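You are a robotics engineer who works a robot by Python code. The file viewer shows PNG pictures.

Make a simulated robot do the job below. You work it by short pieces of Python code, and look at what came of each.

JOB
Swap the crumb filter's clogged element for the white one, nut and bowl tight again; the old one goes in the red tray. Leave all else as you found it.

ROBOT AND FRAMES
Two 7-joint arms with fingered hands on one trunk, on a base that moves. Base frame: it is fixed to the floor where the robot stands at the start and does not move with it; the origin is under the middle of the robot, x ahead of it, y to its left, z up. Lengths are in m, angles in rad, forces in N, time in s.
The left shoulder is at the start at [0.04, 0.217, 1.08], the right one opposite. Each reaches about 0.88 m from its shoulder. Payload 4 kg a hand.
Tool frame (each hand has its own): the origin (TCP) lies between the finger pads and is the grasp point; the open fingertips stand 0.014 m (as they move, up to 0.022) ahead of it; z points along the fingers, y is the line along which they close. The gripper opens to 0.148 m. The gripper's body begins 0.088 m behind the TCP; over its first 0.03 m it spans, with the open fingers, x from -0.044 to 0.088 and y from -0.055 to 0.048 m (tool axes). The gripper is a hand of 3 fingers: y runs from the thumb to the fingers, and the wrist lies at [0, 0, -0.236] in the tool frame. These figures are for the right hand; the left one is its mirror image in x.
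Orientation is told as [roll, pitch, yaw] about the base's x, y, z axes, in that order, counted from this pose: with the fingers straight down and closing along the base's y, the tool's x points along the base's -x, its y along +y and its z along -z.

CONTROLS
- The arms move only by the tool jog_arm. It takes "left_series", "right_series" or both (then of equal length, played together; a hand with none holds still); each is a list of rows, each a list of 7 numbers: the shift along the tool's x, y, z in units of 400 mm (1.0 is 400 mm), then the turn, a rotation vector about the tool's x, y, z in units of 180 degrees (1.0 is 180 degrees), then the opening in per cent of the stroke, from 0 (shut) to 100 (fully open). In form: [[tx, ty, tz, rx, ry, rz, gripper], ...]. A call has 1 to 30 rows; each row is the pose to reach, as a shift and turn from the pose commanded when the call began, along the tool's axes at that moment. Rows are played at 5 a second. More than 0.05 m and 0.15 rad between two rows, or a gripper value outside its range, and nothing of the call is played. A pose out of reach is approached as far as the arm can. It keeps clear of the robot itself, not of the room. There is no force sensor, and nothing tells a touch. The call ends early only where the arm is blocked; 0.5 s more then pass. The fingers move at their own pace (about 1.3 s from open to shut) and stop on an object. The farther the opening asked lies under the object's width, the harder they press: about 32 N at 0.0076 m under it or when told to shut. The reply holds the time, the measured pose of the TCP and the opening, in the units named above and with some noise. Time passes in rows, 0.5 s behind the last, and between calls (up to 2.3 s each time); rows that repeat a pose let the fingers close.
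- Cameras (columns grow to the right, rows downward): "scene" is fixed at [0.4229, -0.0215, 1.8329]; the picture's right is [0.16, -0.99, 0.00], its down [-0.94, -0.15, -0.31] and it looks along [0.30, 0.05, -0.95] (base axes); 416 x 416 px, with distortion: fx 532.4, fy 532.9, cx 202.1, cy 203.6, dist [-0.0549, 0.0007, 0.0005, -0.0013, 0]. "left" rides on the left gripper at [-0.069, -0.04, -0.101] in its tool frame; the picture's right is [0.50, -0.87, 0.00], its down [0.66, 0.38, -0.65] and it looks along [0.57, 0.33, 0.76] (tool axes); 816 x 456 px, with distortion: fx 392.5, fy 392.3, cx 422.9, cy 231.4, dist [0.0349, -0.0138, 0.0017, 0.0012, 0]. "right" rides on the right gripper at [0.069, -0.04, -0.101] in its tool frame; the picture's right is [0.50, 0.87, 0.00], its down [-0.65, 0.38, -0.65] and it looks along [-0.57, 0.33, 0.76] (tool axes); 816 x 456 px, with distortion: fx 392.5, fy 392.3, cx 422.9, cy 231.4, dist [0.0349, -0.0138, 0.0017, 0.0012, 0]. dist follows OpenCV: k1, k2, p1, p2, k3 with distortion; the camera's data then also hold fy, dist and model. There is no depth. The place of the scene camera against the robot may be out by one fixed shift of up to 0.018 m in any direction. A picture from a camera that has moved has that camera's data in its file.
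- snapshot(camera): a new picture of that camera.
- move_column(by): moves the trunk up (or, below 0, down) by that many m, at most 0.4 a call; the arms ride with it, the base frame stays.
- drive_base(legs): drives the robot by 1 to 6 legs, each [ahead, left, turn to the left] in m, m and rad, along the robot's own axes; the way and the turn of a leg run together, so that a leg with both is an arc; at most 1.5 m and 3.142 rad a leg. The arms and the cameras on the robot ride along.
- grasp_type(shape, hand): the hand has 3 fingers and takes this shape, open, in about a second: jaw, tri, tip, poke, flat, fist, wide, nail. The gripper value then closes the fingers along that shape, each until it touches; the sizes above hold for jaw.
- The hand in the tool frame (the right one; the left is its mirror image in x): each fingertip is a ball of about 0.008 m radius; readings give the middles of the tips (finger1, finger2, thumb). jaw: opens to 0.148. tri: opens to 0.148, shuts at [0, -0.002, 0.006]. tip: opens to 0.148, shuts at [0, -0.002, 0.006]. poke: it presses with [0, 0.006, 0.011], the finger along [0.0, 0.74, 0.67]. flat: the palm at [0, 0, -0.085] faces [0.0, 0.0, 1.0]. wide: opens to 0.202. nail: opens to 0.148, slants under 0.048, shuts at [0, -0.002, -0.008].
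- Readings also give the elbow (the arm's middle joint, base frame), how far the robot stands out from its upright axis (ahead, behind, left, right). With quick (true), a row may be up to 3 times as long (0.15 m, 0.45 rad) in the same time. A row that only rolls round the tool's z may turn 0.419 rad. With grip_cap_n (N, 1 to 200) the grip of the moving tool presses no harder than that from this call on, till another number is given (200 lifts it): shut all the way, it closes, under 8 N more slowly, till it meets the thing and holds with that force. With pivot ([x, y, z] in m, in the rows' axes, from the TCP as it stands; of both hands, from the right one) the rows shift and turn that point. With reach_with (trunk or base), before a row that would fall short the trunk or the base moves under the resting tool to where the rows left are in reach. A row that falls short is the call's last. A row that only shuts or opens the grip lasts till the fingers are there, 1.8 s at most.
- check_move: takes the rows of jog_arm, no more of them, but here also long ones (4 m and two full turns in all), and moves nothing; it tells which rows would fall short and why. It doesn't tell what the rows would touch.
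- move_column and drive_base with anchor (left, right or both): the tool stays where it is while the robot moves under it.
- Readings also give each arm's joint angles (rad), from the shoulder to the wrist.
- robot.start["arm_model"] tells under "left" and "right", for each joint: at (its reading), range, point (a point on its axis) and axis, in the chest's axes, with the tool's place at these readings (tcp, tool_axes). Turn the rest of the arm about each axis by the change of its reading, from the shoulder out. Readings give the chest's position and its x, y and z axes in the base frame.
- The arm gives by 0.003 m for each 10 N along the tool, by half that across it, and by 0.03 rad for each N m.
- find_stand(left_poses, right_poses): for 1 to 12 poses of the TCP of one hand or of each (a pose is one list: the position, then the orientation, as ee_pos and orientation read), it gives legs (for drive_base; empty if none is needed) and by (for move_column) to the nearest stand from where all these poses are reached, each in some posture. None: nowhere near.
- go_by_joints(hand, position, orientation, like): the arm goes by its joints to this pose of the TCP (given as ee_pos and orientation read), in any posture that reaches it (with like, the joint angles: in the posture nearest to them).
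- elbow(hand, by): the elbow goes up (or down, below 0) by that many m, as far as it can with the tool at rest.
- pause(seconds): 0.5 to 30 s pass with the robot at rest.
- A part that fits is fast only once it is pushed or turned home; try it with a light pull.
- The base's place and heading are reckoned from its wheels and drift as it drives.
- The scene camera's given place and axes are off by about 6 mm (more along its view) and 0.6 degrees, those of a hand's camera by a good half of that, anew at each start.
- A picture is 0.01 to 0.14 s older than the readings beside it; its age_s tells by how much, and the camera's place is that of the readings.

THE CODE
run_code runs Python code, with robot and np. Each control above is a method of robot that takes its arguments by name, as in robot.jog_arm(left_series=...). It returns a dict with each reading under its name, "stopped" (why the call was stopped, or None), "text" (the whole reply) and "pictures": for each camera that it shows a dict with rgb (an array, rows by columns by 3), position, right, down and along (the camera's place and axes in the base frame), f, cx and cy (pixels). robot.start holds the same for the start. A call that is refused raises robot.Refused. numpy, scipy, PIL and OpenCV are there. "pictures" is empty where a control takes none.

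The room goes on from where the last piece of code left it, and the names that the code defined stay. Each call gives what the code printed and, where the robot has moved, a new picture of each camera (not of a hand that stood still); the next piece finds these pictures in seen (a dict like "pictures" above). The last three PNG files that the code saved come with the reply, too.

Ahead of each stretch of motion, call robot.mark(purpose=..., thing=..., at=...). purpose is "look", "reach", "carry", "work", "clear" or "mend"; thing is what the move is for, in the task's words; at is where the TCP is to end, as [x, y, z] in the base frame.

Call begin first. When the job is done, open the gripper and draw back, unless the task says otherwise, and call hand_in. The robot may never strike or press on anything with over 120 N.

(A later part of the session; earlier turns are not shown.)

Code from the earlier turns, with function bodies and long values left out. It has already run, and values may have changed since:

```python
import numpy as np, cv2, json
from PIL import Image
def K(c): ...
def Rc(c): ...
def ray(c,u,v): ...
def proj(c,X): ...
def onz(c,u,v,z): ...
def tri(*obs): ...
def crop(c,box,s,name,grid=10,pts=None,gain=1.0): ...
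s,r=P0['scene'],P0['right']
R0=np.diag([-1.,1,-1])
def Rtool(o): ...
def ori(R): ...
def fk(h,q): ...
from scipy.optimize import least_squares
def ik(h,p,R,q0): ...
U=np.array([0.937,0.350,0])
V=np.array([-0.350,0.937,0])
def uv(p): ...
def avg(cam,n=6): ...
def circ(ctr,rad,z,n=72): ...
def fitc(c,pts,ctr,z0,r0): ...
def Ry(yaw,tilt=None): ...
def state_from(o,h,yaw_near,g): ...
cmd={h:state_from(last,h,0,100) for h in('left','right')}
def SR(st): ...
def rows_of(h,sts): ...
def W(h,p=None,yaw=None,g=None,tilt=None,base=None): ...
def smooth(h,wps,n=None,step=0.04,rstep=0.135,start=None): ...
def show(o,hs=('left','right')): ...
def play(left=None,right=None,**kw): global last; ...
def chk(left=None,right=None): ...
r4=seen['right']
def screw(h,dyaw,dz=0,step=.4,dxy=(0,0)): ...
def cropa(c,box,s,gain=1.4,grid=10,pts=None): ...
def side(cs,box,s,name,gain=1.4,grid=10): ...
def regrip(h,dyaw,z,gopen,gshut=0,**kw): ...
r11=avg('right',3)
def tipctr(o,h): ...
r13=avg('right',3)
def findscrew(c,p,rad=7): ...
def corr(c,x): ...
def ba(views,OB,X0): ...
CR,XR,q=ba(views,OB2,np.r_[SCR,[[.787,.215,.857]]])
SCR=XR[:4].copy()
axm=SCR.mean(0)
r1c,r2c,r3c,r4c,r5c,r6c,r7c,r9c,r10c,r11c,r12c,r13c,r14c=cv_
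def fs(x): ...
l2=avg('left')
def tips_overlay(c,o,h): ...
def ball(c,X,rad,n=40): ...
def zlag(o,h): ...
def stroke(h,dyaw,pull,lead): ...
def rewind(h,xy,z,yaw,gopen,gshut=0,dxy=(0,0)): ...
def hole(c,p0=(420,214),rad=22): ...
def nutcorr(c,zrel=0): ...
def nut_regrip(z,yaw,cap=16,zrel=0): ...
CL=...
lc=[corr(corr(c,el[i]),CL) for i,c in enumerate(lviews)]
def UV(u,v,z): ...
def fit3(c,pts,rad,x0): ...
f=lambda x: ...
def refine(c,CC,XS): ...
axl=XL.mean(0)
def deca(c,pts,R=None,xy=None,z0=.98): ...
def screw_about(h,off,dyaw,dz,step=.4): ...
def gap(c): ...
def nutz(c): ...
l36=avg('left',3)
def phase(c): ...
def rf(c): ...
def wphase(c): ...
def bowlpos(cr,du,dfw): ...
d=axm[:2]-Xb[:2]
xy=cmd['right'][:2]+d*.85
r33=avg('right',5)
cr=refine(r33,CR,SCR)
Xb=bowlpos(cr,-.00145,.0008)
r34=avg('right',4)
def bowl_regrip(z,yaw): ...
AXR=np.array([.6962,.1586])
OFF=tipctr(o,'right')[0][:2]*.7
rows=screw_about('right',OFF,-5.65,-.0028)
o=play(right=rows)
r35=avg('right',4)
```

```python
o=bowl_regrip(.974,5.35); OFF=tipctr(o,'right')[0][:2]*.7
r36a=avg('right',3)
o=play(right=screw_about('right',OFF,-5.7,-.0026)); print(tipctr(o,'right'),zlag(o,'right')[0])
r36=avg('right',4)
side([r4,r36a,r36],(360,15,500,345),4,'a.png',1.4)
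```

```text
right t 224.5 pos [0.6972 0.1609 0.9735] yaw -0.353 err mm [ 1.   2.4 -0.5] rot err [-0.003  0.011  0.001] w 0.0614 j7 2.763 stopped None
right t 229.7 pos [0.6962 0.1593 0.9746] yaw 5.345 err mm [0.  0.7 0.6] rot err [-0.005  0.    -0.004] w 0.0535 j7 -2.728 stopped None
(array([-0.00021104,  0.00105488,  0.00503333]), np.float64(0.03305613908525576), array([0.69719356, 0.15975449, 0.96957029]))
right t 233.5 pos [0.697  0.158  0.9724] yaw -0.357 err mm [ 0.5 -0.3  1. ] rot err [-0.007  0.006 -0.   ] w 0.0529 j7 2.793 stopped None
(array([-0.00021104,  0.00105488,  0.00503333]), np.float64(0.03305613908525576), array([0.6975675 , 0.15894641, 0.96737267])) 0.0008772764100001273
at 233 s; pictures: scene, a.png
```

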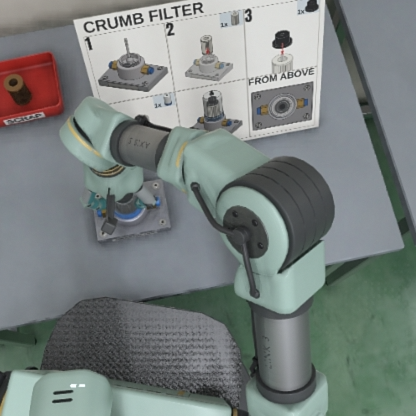

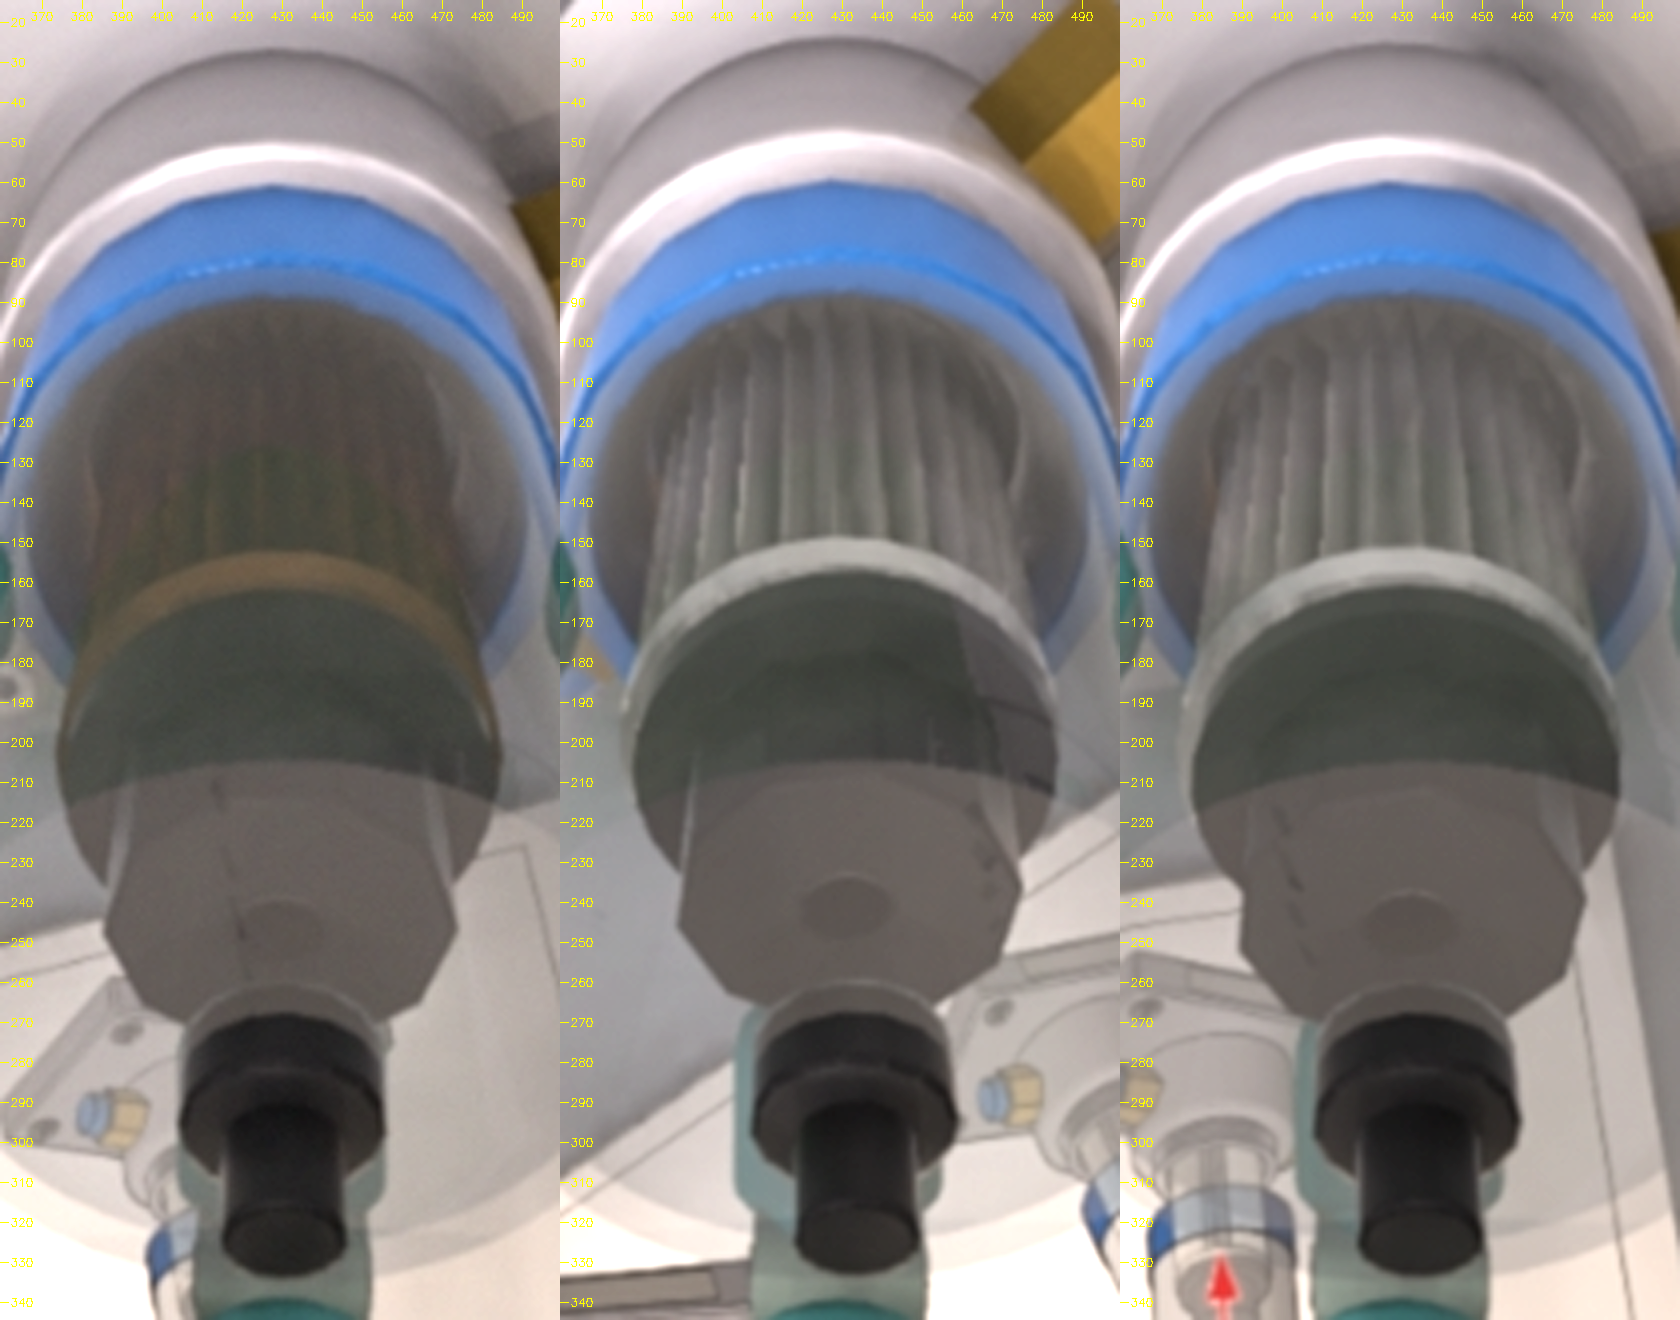

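```python
o=bowl_regrip(.9722,3.5); OFF=tipctr(o,'right')[0][:2]*.7
r37=avg('right',3)
o=play(right=screw_about('right',OFF,-1.5,-.0008,step=.3)); print(tipctr(o,'right'),o['right_fingertips'])
r38=avg('right',3)
side([r37,r38],(350,15,510,345),4,'a.png',1.4)
```

```text
right t 234.6 pos [0.6971 0.1601 0.9718] yaw -0.354 err mm [ 0.6  1.8 -0.4] rot err [-0.004  0.006 -0.   ] w 0.0716 j7 2.789 stopped None
right t 238.8 pos [0.696  0.1598 0.9712] yaw 3.496 err mm [-0.2  1.2 -1. ] rot err [-0.004  0.001  0.003] w 0.0526 j7 -0.895 stopped None
(array([-0.00031233,  0.00195985,  0.00486667]), np.float64(0.03426532482154945), array([0.69637507, 0.15785938, 0.96633006]))
right t 240.4 pos [0.6976 0.1582 0.9715] yaw 2.002 err mm [-0.2  0.6  0.1] rot err [0.002 0.003 0.   ] w 0.0526 j7 0.581 stopped None
(array([0.00107281, 0.00115485, 0.00483333]), np.float64(0.03346376990680293), array([0.69699759, 0.15675791, 0.96666232])) [[0.0314, 0.0153, 0.0044], [-0.0279, 0.0179, 0.0053], [0.0003, -0.0323, 0.0048]]
at 240 s; pictures: scene, right, a.png
```

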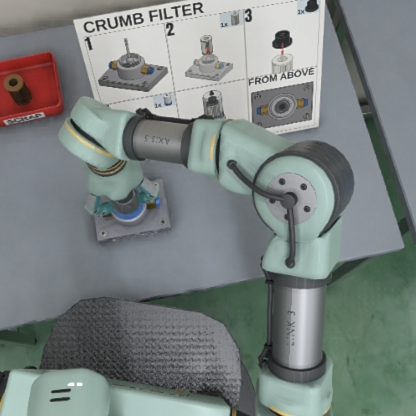

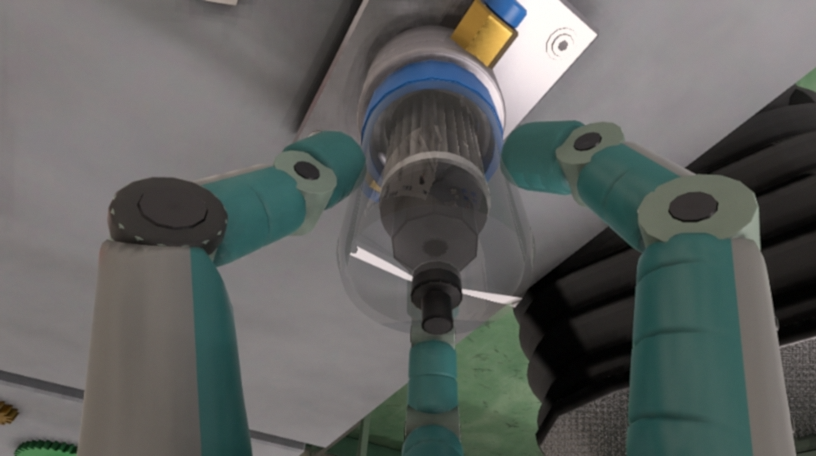

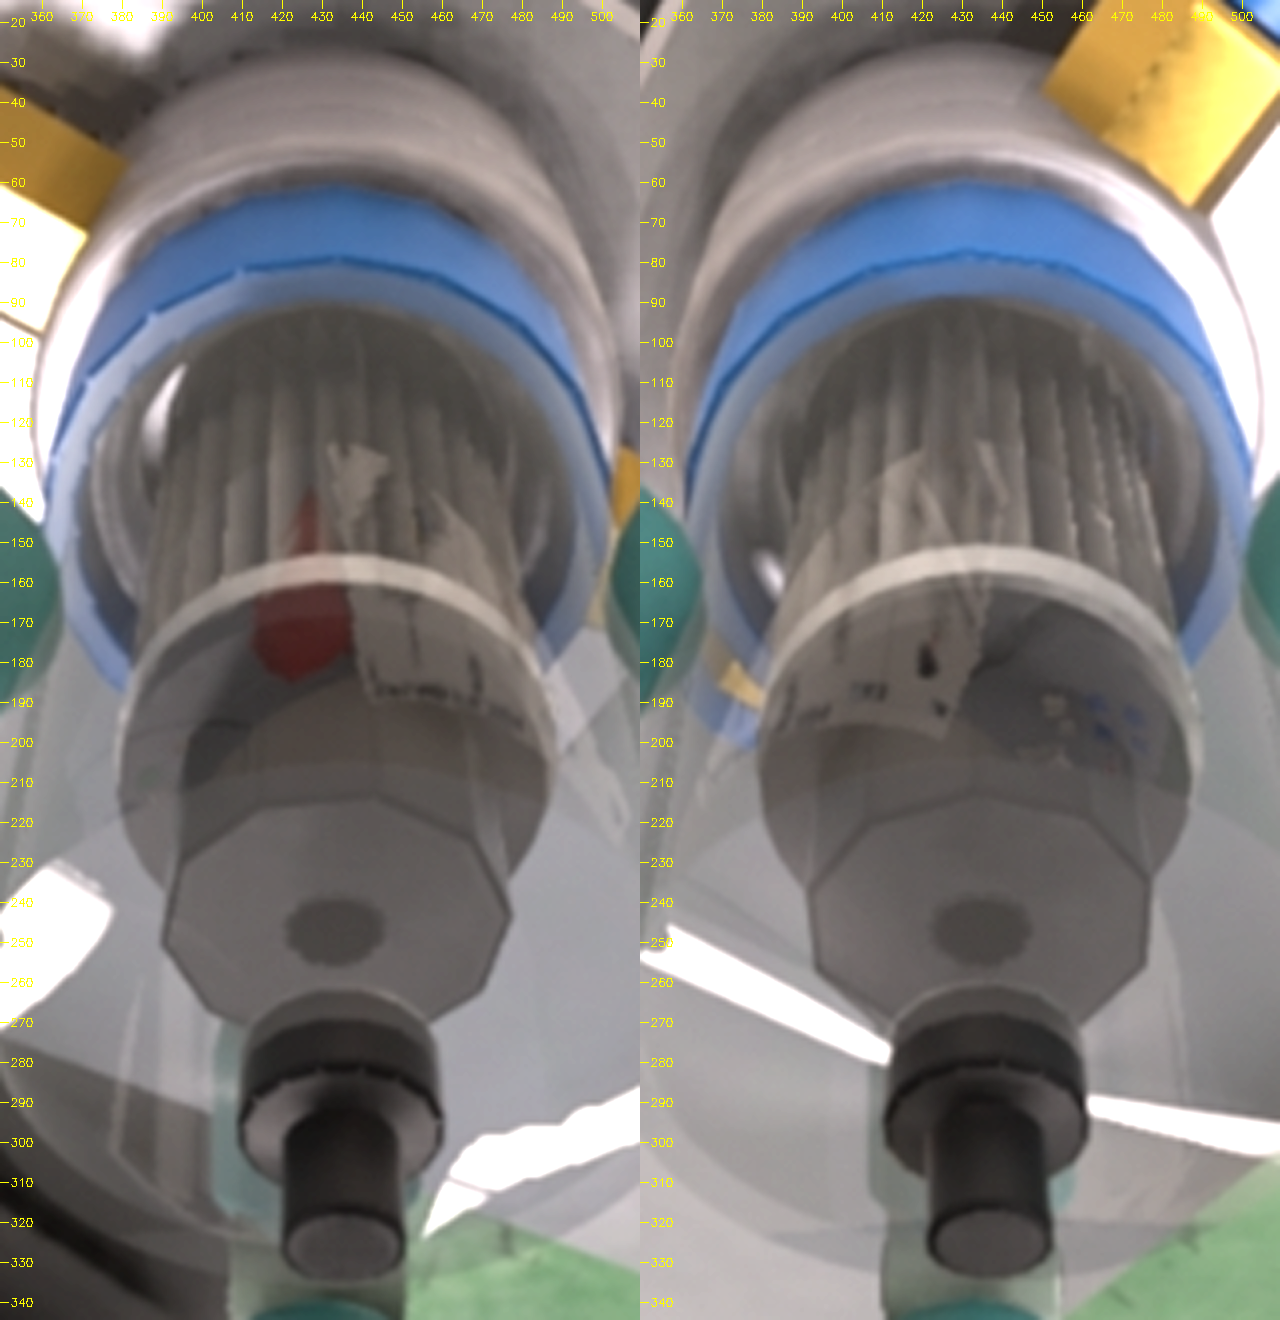

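```python
def yawlag(o,h):
    c=robot.snapshot(camera=h)['pictures'][h]; _,Rw,_=tips_overlay(c,o,h); M=Rw@R0.T
    y=np.arctan2(M[1,0],M[0,0]); y+=2*np.pi*np.round((cmd[h][3]-y)/2/np.pi)
    return round(state_from(o,h,cmd[h][3],0)[3]-cmd[h][3],4),round(y-cmd[h][3],4)
print(yawlag(o,'right'))
y0=cmd['right'][3]
o=play(right=[W('right',yaw=y0-d) for d in(.1,.2,.3)]); print(yawlag(o,'right'),o['right_fingertips'])
r39=avg('right',3)
side([r37,r38,r39],(365,45,505,125),4,'a.png',1.6)
```

```text
(np.float64(0.002), np.float64(0.0014))
right t 241.5 pos [0.6979 0.1585 0.9714] yaw 1.708 err mm [0.1 0.9 0. ] rot err [0.008 0.007 0.003] w 0.0525 j7 0.867 stopped None
(np.float64(0.008), np.float64(0.0071)) [[0.0312, 0.0148, 0.0052], [-0.0261, 0.0188, 0.0047], [0.0003, -0.0323, 0.0048]]
at 242 s; pictures: scene, right, a.png
```

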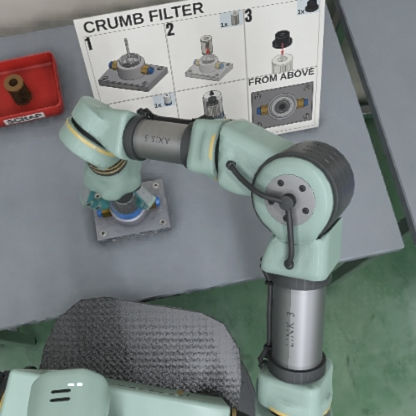

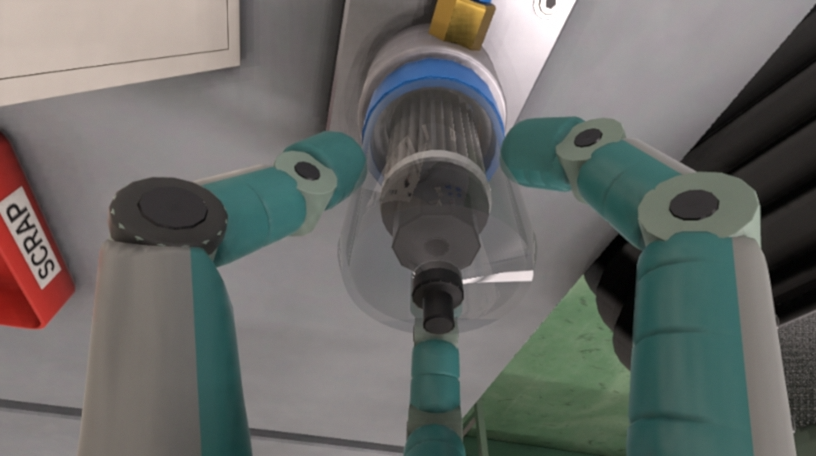

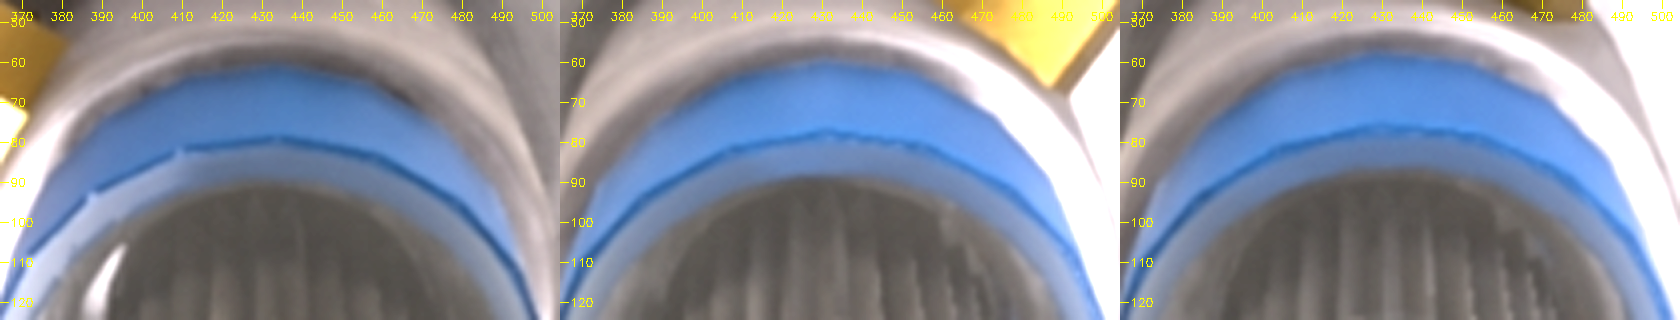

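```python
y0=cmd['right'][3]
o=play(right=[W('right',yaw=y0-d) for d in(.1,.2,.3)]); print(yawlag(o,'right'),o['right_fingertips'])
r40=avg('right',3)
side([r38,r39,r40],(365,45,505,125),4,'a.png',1.6)
```

```text
right t 242.7 pos [0.6979 0.16   0.9712] yaw 1.444 err mm [ 0.1  2.4 -0.2] rot err [ 0.044  0.007 -0.002] w 0.0517 j7 1.131 stopped None
(np.float64(0.044), np.float64(0.0445)) [[0.0343, 0.0091, 0.0046], [-0.0219, 0.0242, 0.0048], [-0.0002, -0.0315, 0.0049]]
at 243 s; pictures: scene, right, a.png
```

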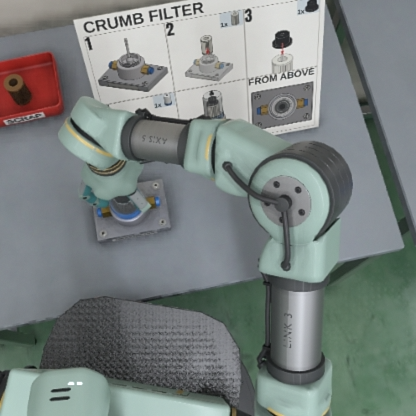

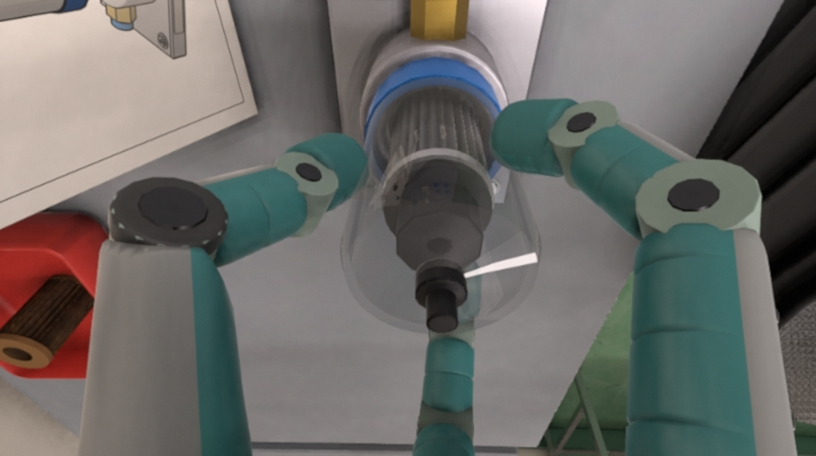

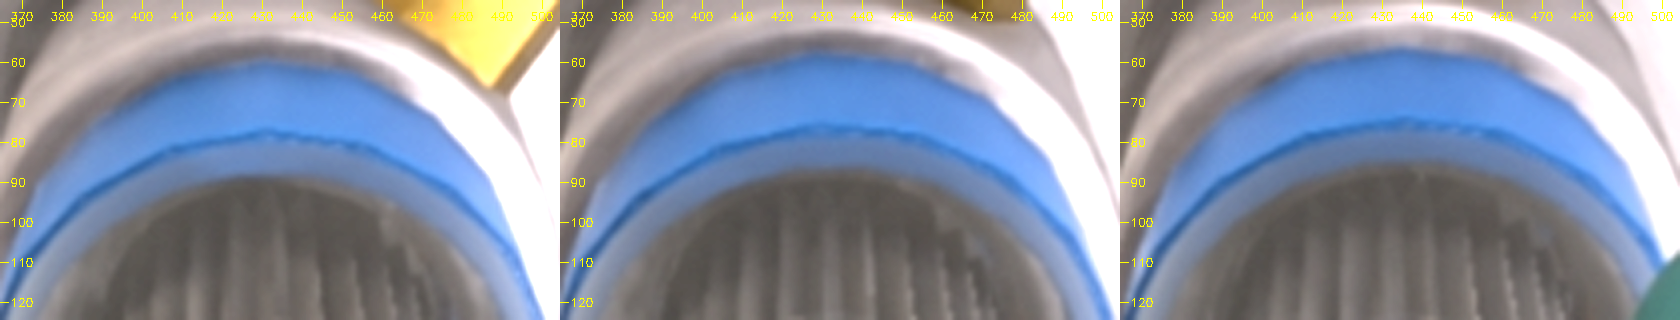

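```python
# board plane from the calibrated right pictures
sift=cv2.SIFT_create(contrastThreshold=.02)
def gray(c): return cv2.cvtColor(c['rgb'],cv2.COLOR_RGB2GRAY)
ka,da=sift.detectAndCompute(gray(r1c),None); PT=[]
for cb in(r2c,r7c):
    kb,db=sift.detectAndCompute(gray(cb),None)
    for m,n_ in cv2.BFMatcher().knnMatch(da,db,k=2):
        if m.distance<.75*n_.distance:
            X,e_=tri((r1c,*ka[m.queryIdx].pt),(cb,*kb[m.trainIdx].pt))
            if max(e_)<.0004 and .81<uv(X)[0]<1.1 and -.5<uv(X)[1]<-.07 and .85<X[2]<1.15: PT.append(X)
PT=np.array(PT); UVZ=np.c_[PT[:,:2]@U[:2],PT[:,:2]@V[:2],PT[:,2]]
A=np.c_[np.ones(len(PT)),UVZ[:,1],UVZ[:,2]-.86]; w=np.ones(len(PT),bool)
for it in range(4):
    co=np.linalg.lstsq(A[w],UVZ[w,0],rcond=None)[0]; res=A@co-UVZ[:,0]; w=np.abs(res)<max(.0015,2*res[w].std())
print(len(PT),w.sum(),co,res[w].std())
BN=U-co[1]*V-co[2]*np.array([0,0,1.]); BD=co[0]-co[2]*.86
side([l2,l36],(0,0,816,456),1,'a.png',1.0,0)
```

```text
103 86 [ 0.80464668 -0.01511036  0.57945519] 0.0006036461835363101
at 243 s; pictures: a.png
```

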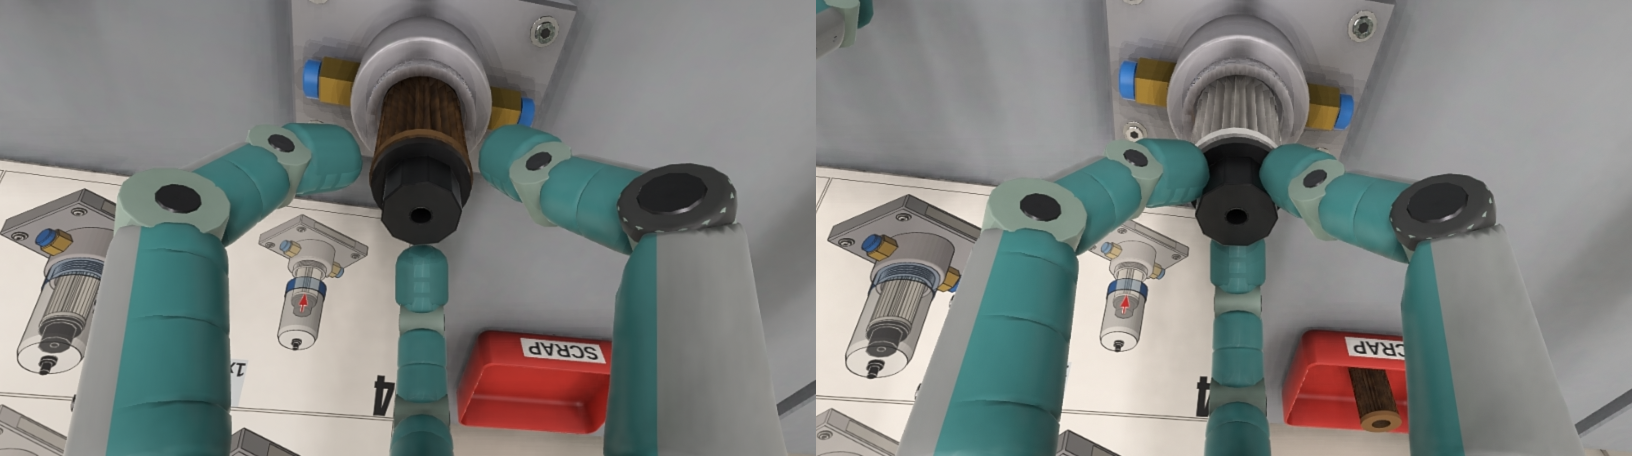

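```python
ref=lc[1]
def rays(c,uvp):
    p=cv2.undistortPoints(uvp.reshape(-1,1,2).astype(float),K(c),np.array(c['dist'],float))[:,0]
    return np.c_[p,np.ones(len(p))]@Rc(c).T
def G(c): 
    g=cv2.GaussianBlur(c['rgb'].astype(np.float32).mean(2),(0,0),.9); return g-cv2.GaussianBlur(g,(0,0),5)
Gref=G(ref); gm=np.hypot(cv2.Sobel(Gref,cv2.CV_32F,1,0),cv2.Sobel(Gref,cv2.CV_32F,0,1))
REG=[]
def region(box,plane,excl=None):
    x0,y0,x1,y1=box; yy,xx=np.mgrid[y0:y1,x0:x1]; m=gm[y0:y1,x0:x1]>25
    uvp=np.c_[xx[m],yy[m]].astype(float); d=rays(ref,uvp); o_=ref['position']
    n_,D=(BN,BD-.002*BN[2]) if plane=='b' else (np.array([0,0,1.]),plane)
    X=o_+d*((D-n_@o_)/(d@n_))[:,None]
    k=np.ones(len(X),bool) if excl is None else excl(X)
    REG.append((X[k],Gref[yy[m][k],xx[m][k]]))
region((12,195,70,385),'b'); region((280,232,335,355),'b'); region((365,368,385,420),'b')
region((298,52,350,106),.893); region((493,82,540,118),.893); region((522,10,570,55),.873)
region((345,12,497,112),.9045,lambda X:np.linalg.norm(X[:,:2]-axl[:2],axis=1)>.029)
region((462,326,520,432),.88)
def align(c):
    c0=corr(c,CL); Gc=G(c)
    def res(x,final=False):
        cc=corr(c0,x); out=[]
        for X,I in REG:
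            p=proj(cc,X).astype(np.float32); from scipy.ndimage import map_coordinates
            v=map_coordinates(Gc,[p[:,1],p[:,0]],order=1,mode='nearest'); a=np.linalg.norm(I)/np.linalg.norm(v)
            out.append((a*v-I)/I.std()*np.sqrt(300/len(I)))
        return out if final else np.concatenate(out)
    best=None
    for dx in([0,0,0],[0,.0015,0],[0,-.0015,0],[.0015,0,0],[-.0015,0,0]):
        q=least_squares(res,np.r_[dx,0,0,0.],x_scale=1e-3,diff_step=None,loss='soft_l1',f_scale=.3,jac=lambda x:np.array([(res(x+e)-res(x-e))/4e-5 for e in np.eye(6)*2e-5]).T,max_nfev=30)
        if best is None or q.cost<best.cost: best=q
    return corr(c0,best.x),best.cost
def hole_sub(c):
    g=c['rgb'].astype(np.float32).mean(2); hp=hole(c)[0]; x,y=int(round(hp[0])),int(round(hp[1]))
    w=cv2.resize(g[y-16:y+17,x-16:x+17],None,fx=8,fy=8,interpolation=cv2.INTER_CUBIC); lo=np.median(w[112:152,112:152]); hi=np.median(np.r_[w[:24].ravel(),w[-24:].ravel()])
    m=w<lo+(hi-lo)*.35; yy,xx=np.nonzero(m); return np.array([(xx.mean()+.5)/8-.5+x-16,(yy.mean()+.5)/8-.5+y-16])
X0=onz(ref,*hole_sub(ref),.9845)
for nme,exp in[('l3',0),('l6',.92),('l9',2.71),('l30',3.24),('l32',2.30),('l34',1.36),('l36',.42)]:
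    c=globals()[nme]; cc,cost=align(c); o_,d_=ray(cc,*hole_sub(c))
    t=np.linalg.lstsq(np.c_[d_,[0,0,-1.]],np.r_[X0[:2],0]-o_,rcond=None)[0]
    lat=np.linalg.norm(o_+d_*t[0]-np.r_[X0[:2],t[1]])
    print(nme,'dz mm %.2f'%((t[1]-.9845)*1000),'turns to end/from start (mm)',exp,'diff %.2f'%((t[1]-.9845)*1000-exp),'lat %.2f'%(lat*1000),'cost %.1f'%cost)
```

```text
l3 dz mm 0.02 turns to end/from start (mm) 0 diff 0.02 lat 0.01 cost 38.8
l6 dz mm 0.90 turns to end/from start (mm) 0.92 diff -0.02 lat 0.01 cost 34.3
l9 dz mm 2.66 turns to end/from start (mm) 2.71 diff -0.05 lat 0.07 cost 50.4
l30 dz mm 3.05 turns to end/from start (mm) 3.24 diff -0.19 lat 0.02 cost 55.8
l32 dz mm 2.10 turns to end/from start (mm) 2.3 diff -0.20 lat 0.04 cost 55.0
l34 dz mm 1.22 turns to end/from start (mm) 1.36 diff -0.14 lat 0.03 cost 55.3
l36 dz mm 0.32 turns to end/from start (mm) 0.42 diff -0.10 lat 0.02 cost 56.5
at 243 s; pictures: none, as the robot has not moved
```

```python
robot.mark(purpose="clear",thing="filter bowl",at=[.65,-.09,1.13])
y0=cmd['right'][3]
o=play(right=[W('right',yaw=y0+.12,g=44),W('right',yaw=y0+.2,g=52),W('right',yaw=y0+.2,g=58)])
r41=avg('right',4)
side([r4,r11,r41],(360,15,505,345),4,'a.png',1.4)
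```

```text
right t 244.1 pos [0.6999 0.1582 0.9726] yaw 1.595 err mm [2.1 0.6 1.2] rot err [-0.005  0.003 -0.003] w 0.0854 j7 0.977 stopped None
at 244 s; pictures: scene, right, a.png
```

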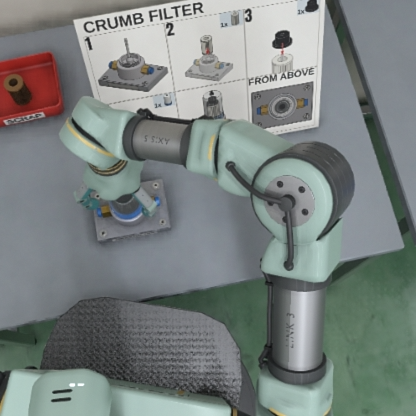

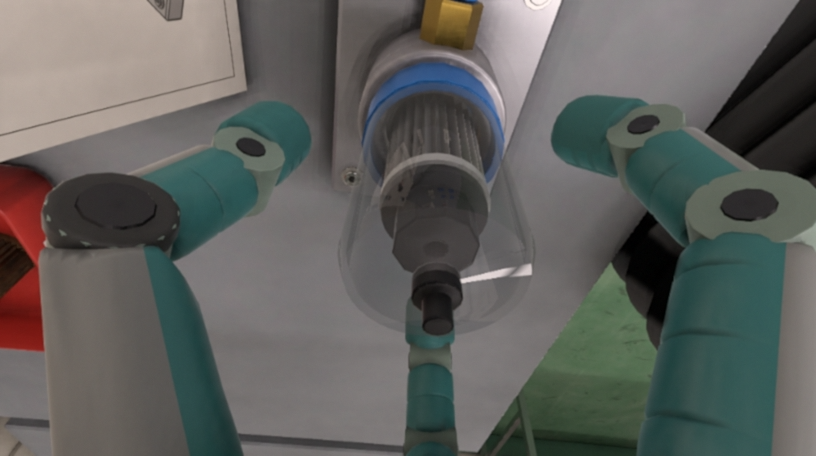

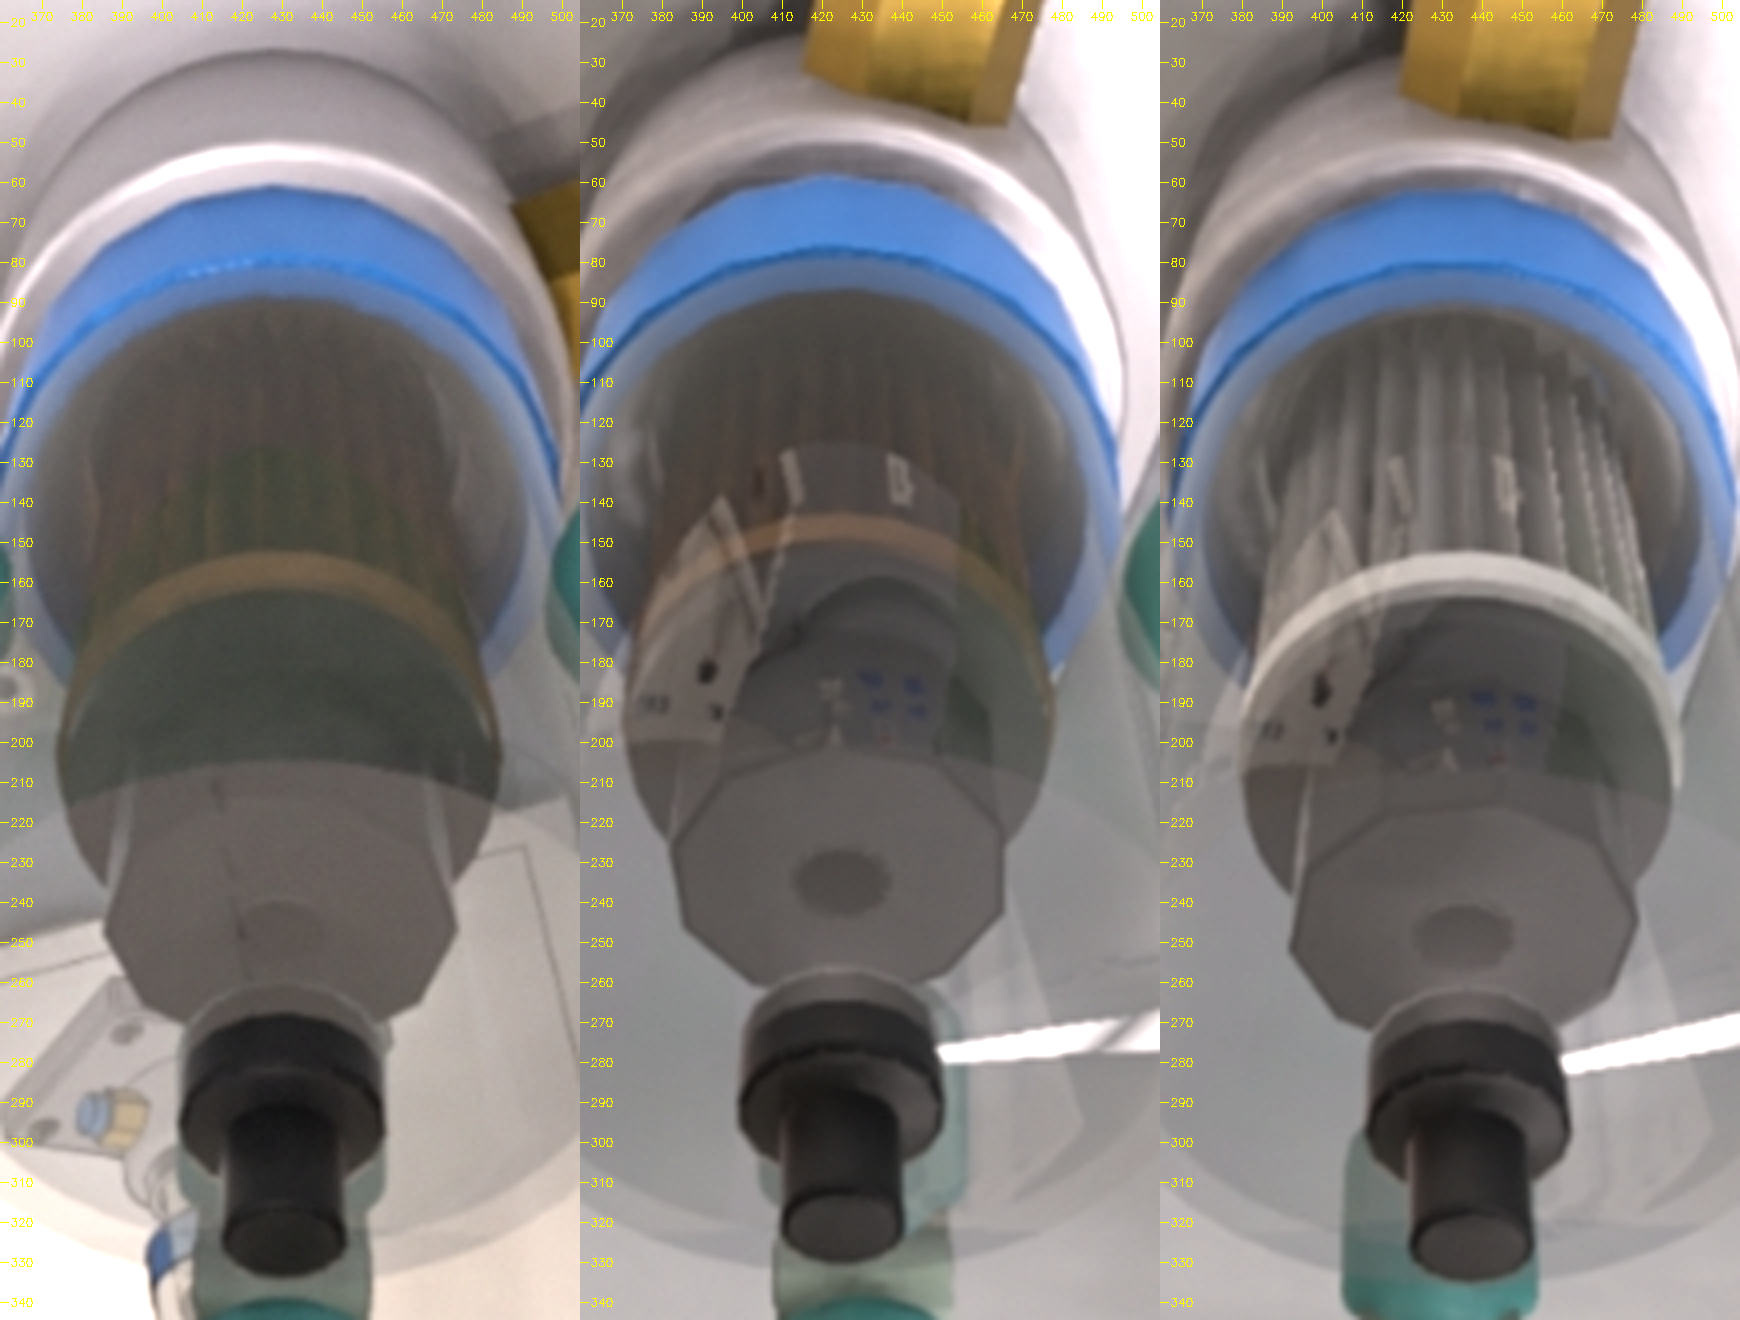

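```python
c1=cmd['right'].copy()
Rr=smooth('right',[W('right',[*c1[:2],1.04],g=66),W('right',[.69,.10,1.10],1.35,85),W('right',[.65,-.09,1.13],.75,100)],step=.036)
print(robot.check_move(right_series=rows_of('right',Rr))['text'])
o=play(right=Rr)
sE=avg('scene',4)
Image.fromarray(np.hstack([cropa(s,(0,0,416,330),2,1.0,0),cropa(sE,(0,0,416,330),2,1.0,0)])).save('a.png')
```

```text
every row is in reach
right fingertips at the last pose, as now bent (base frame): [[0.6, -0.101, 1.123], [0.665, -0.04, 1.123], [0.683, -0.127, 1.123]]
right t 247.1 pos [ 0.6486 -0.0906  1.1275] yaw 0.749 err mm [-1.4 -0.6 -2.5] rot err [-0.001  0.008 -0.002] w 0.1481 j7 1.321 stopped None
at 247 s; pictures: scene, right, a.png
```

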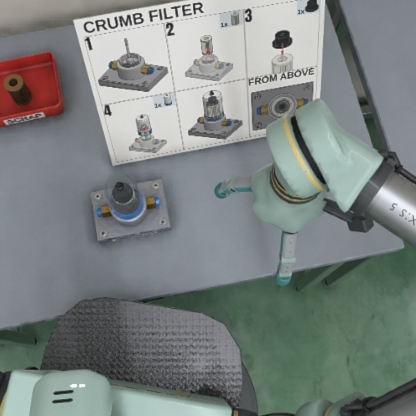

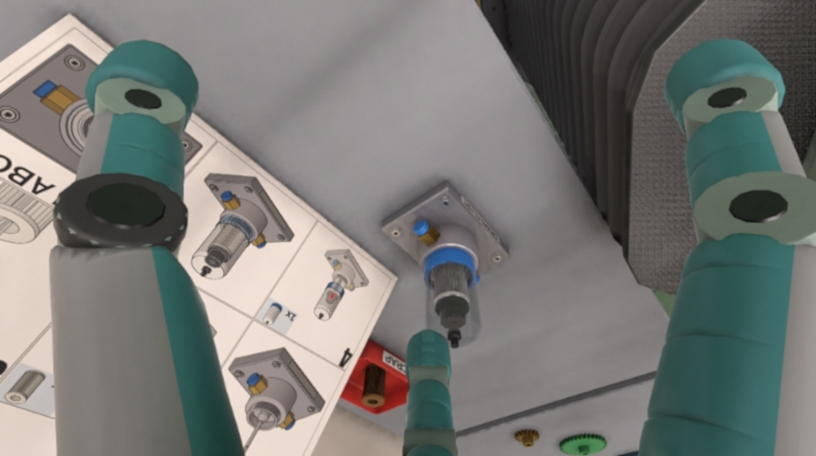

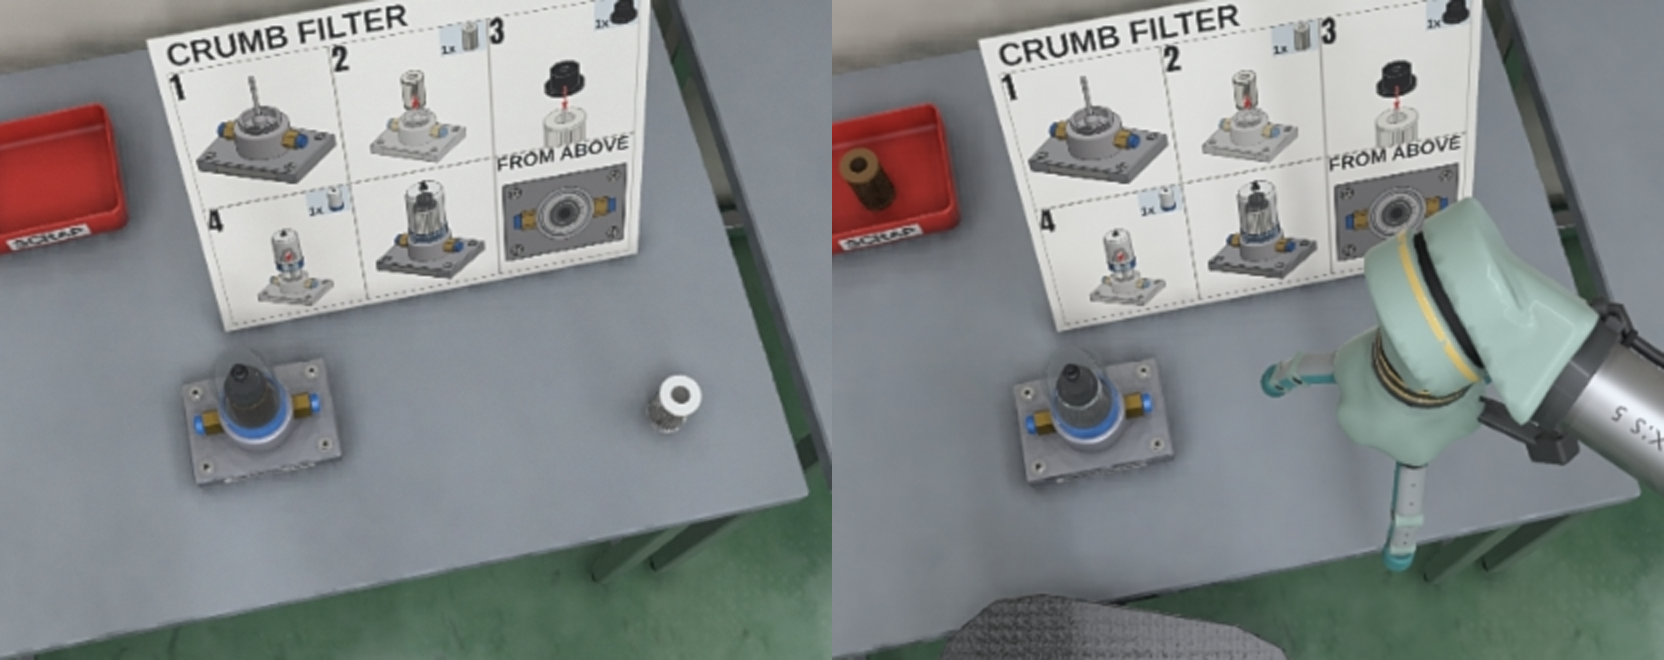

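Request:
hand_in()

```text
Handed in.
```

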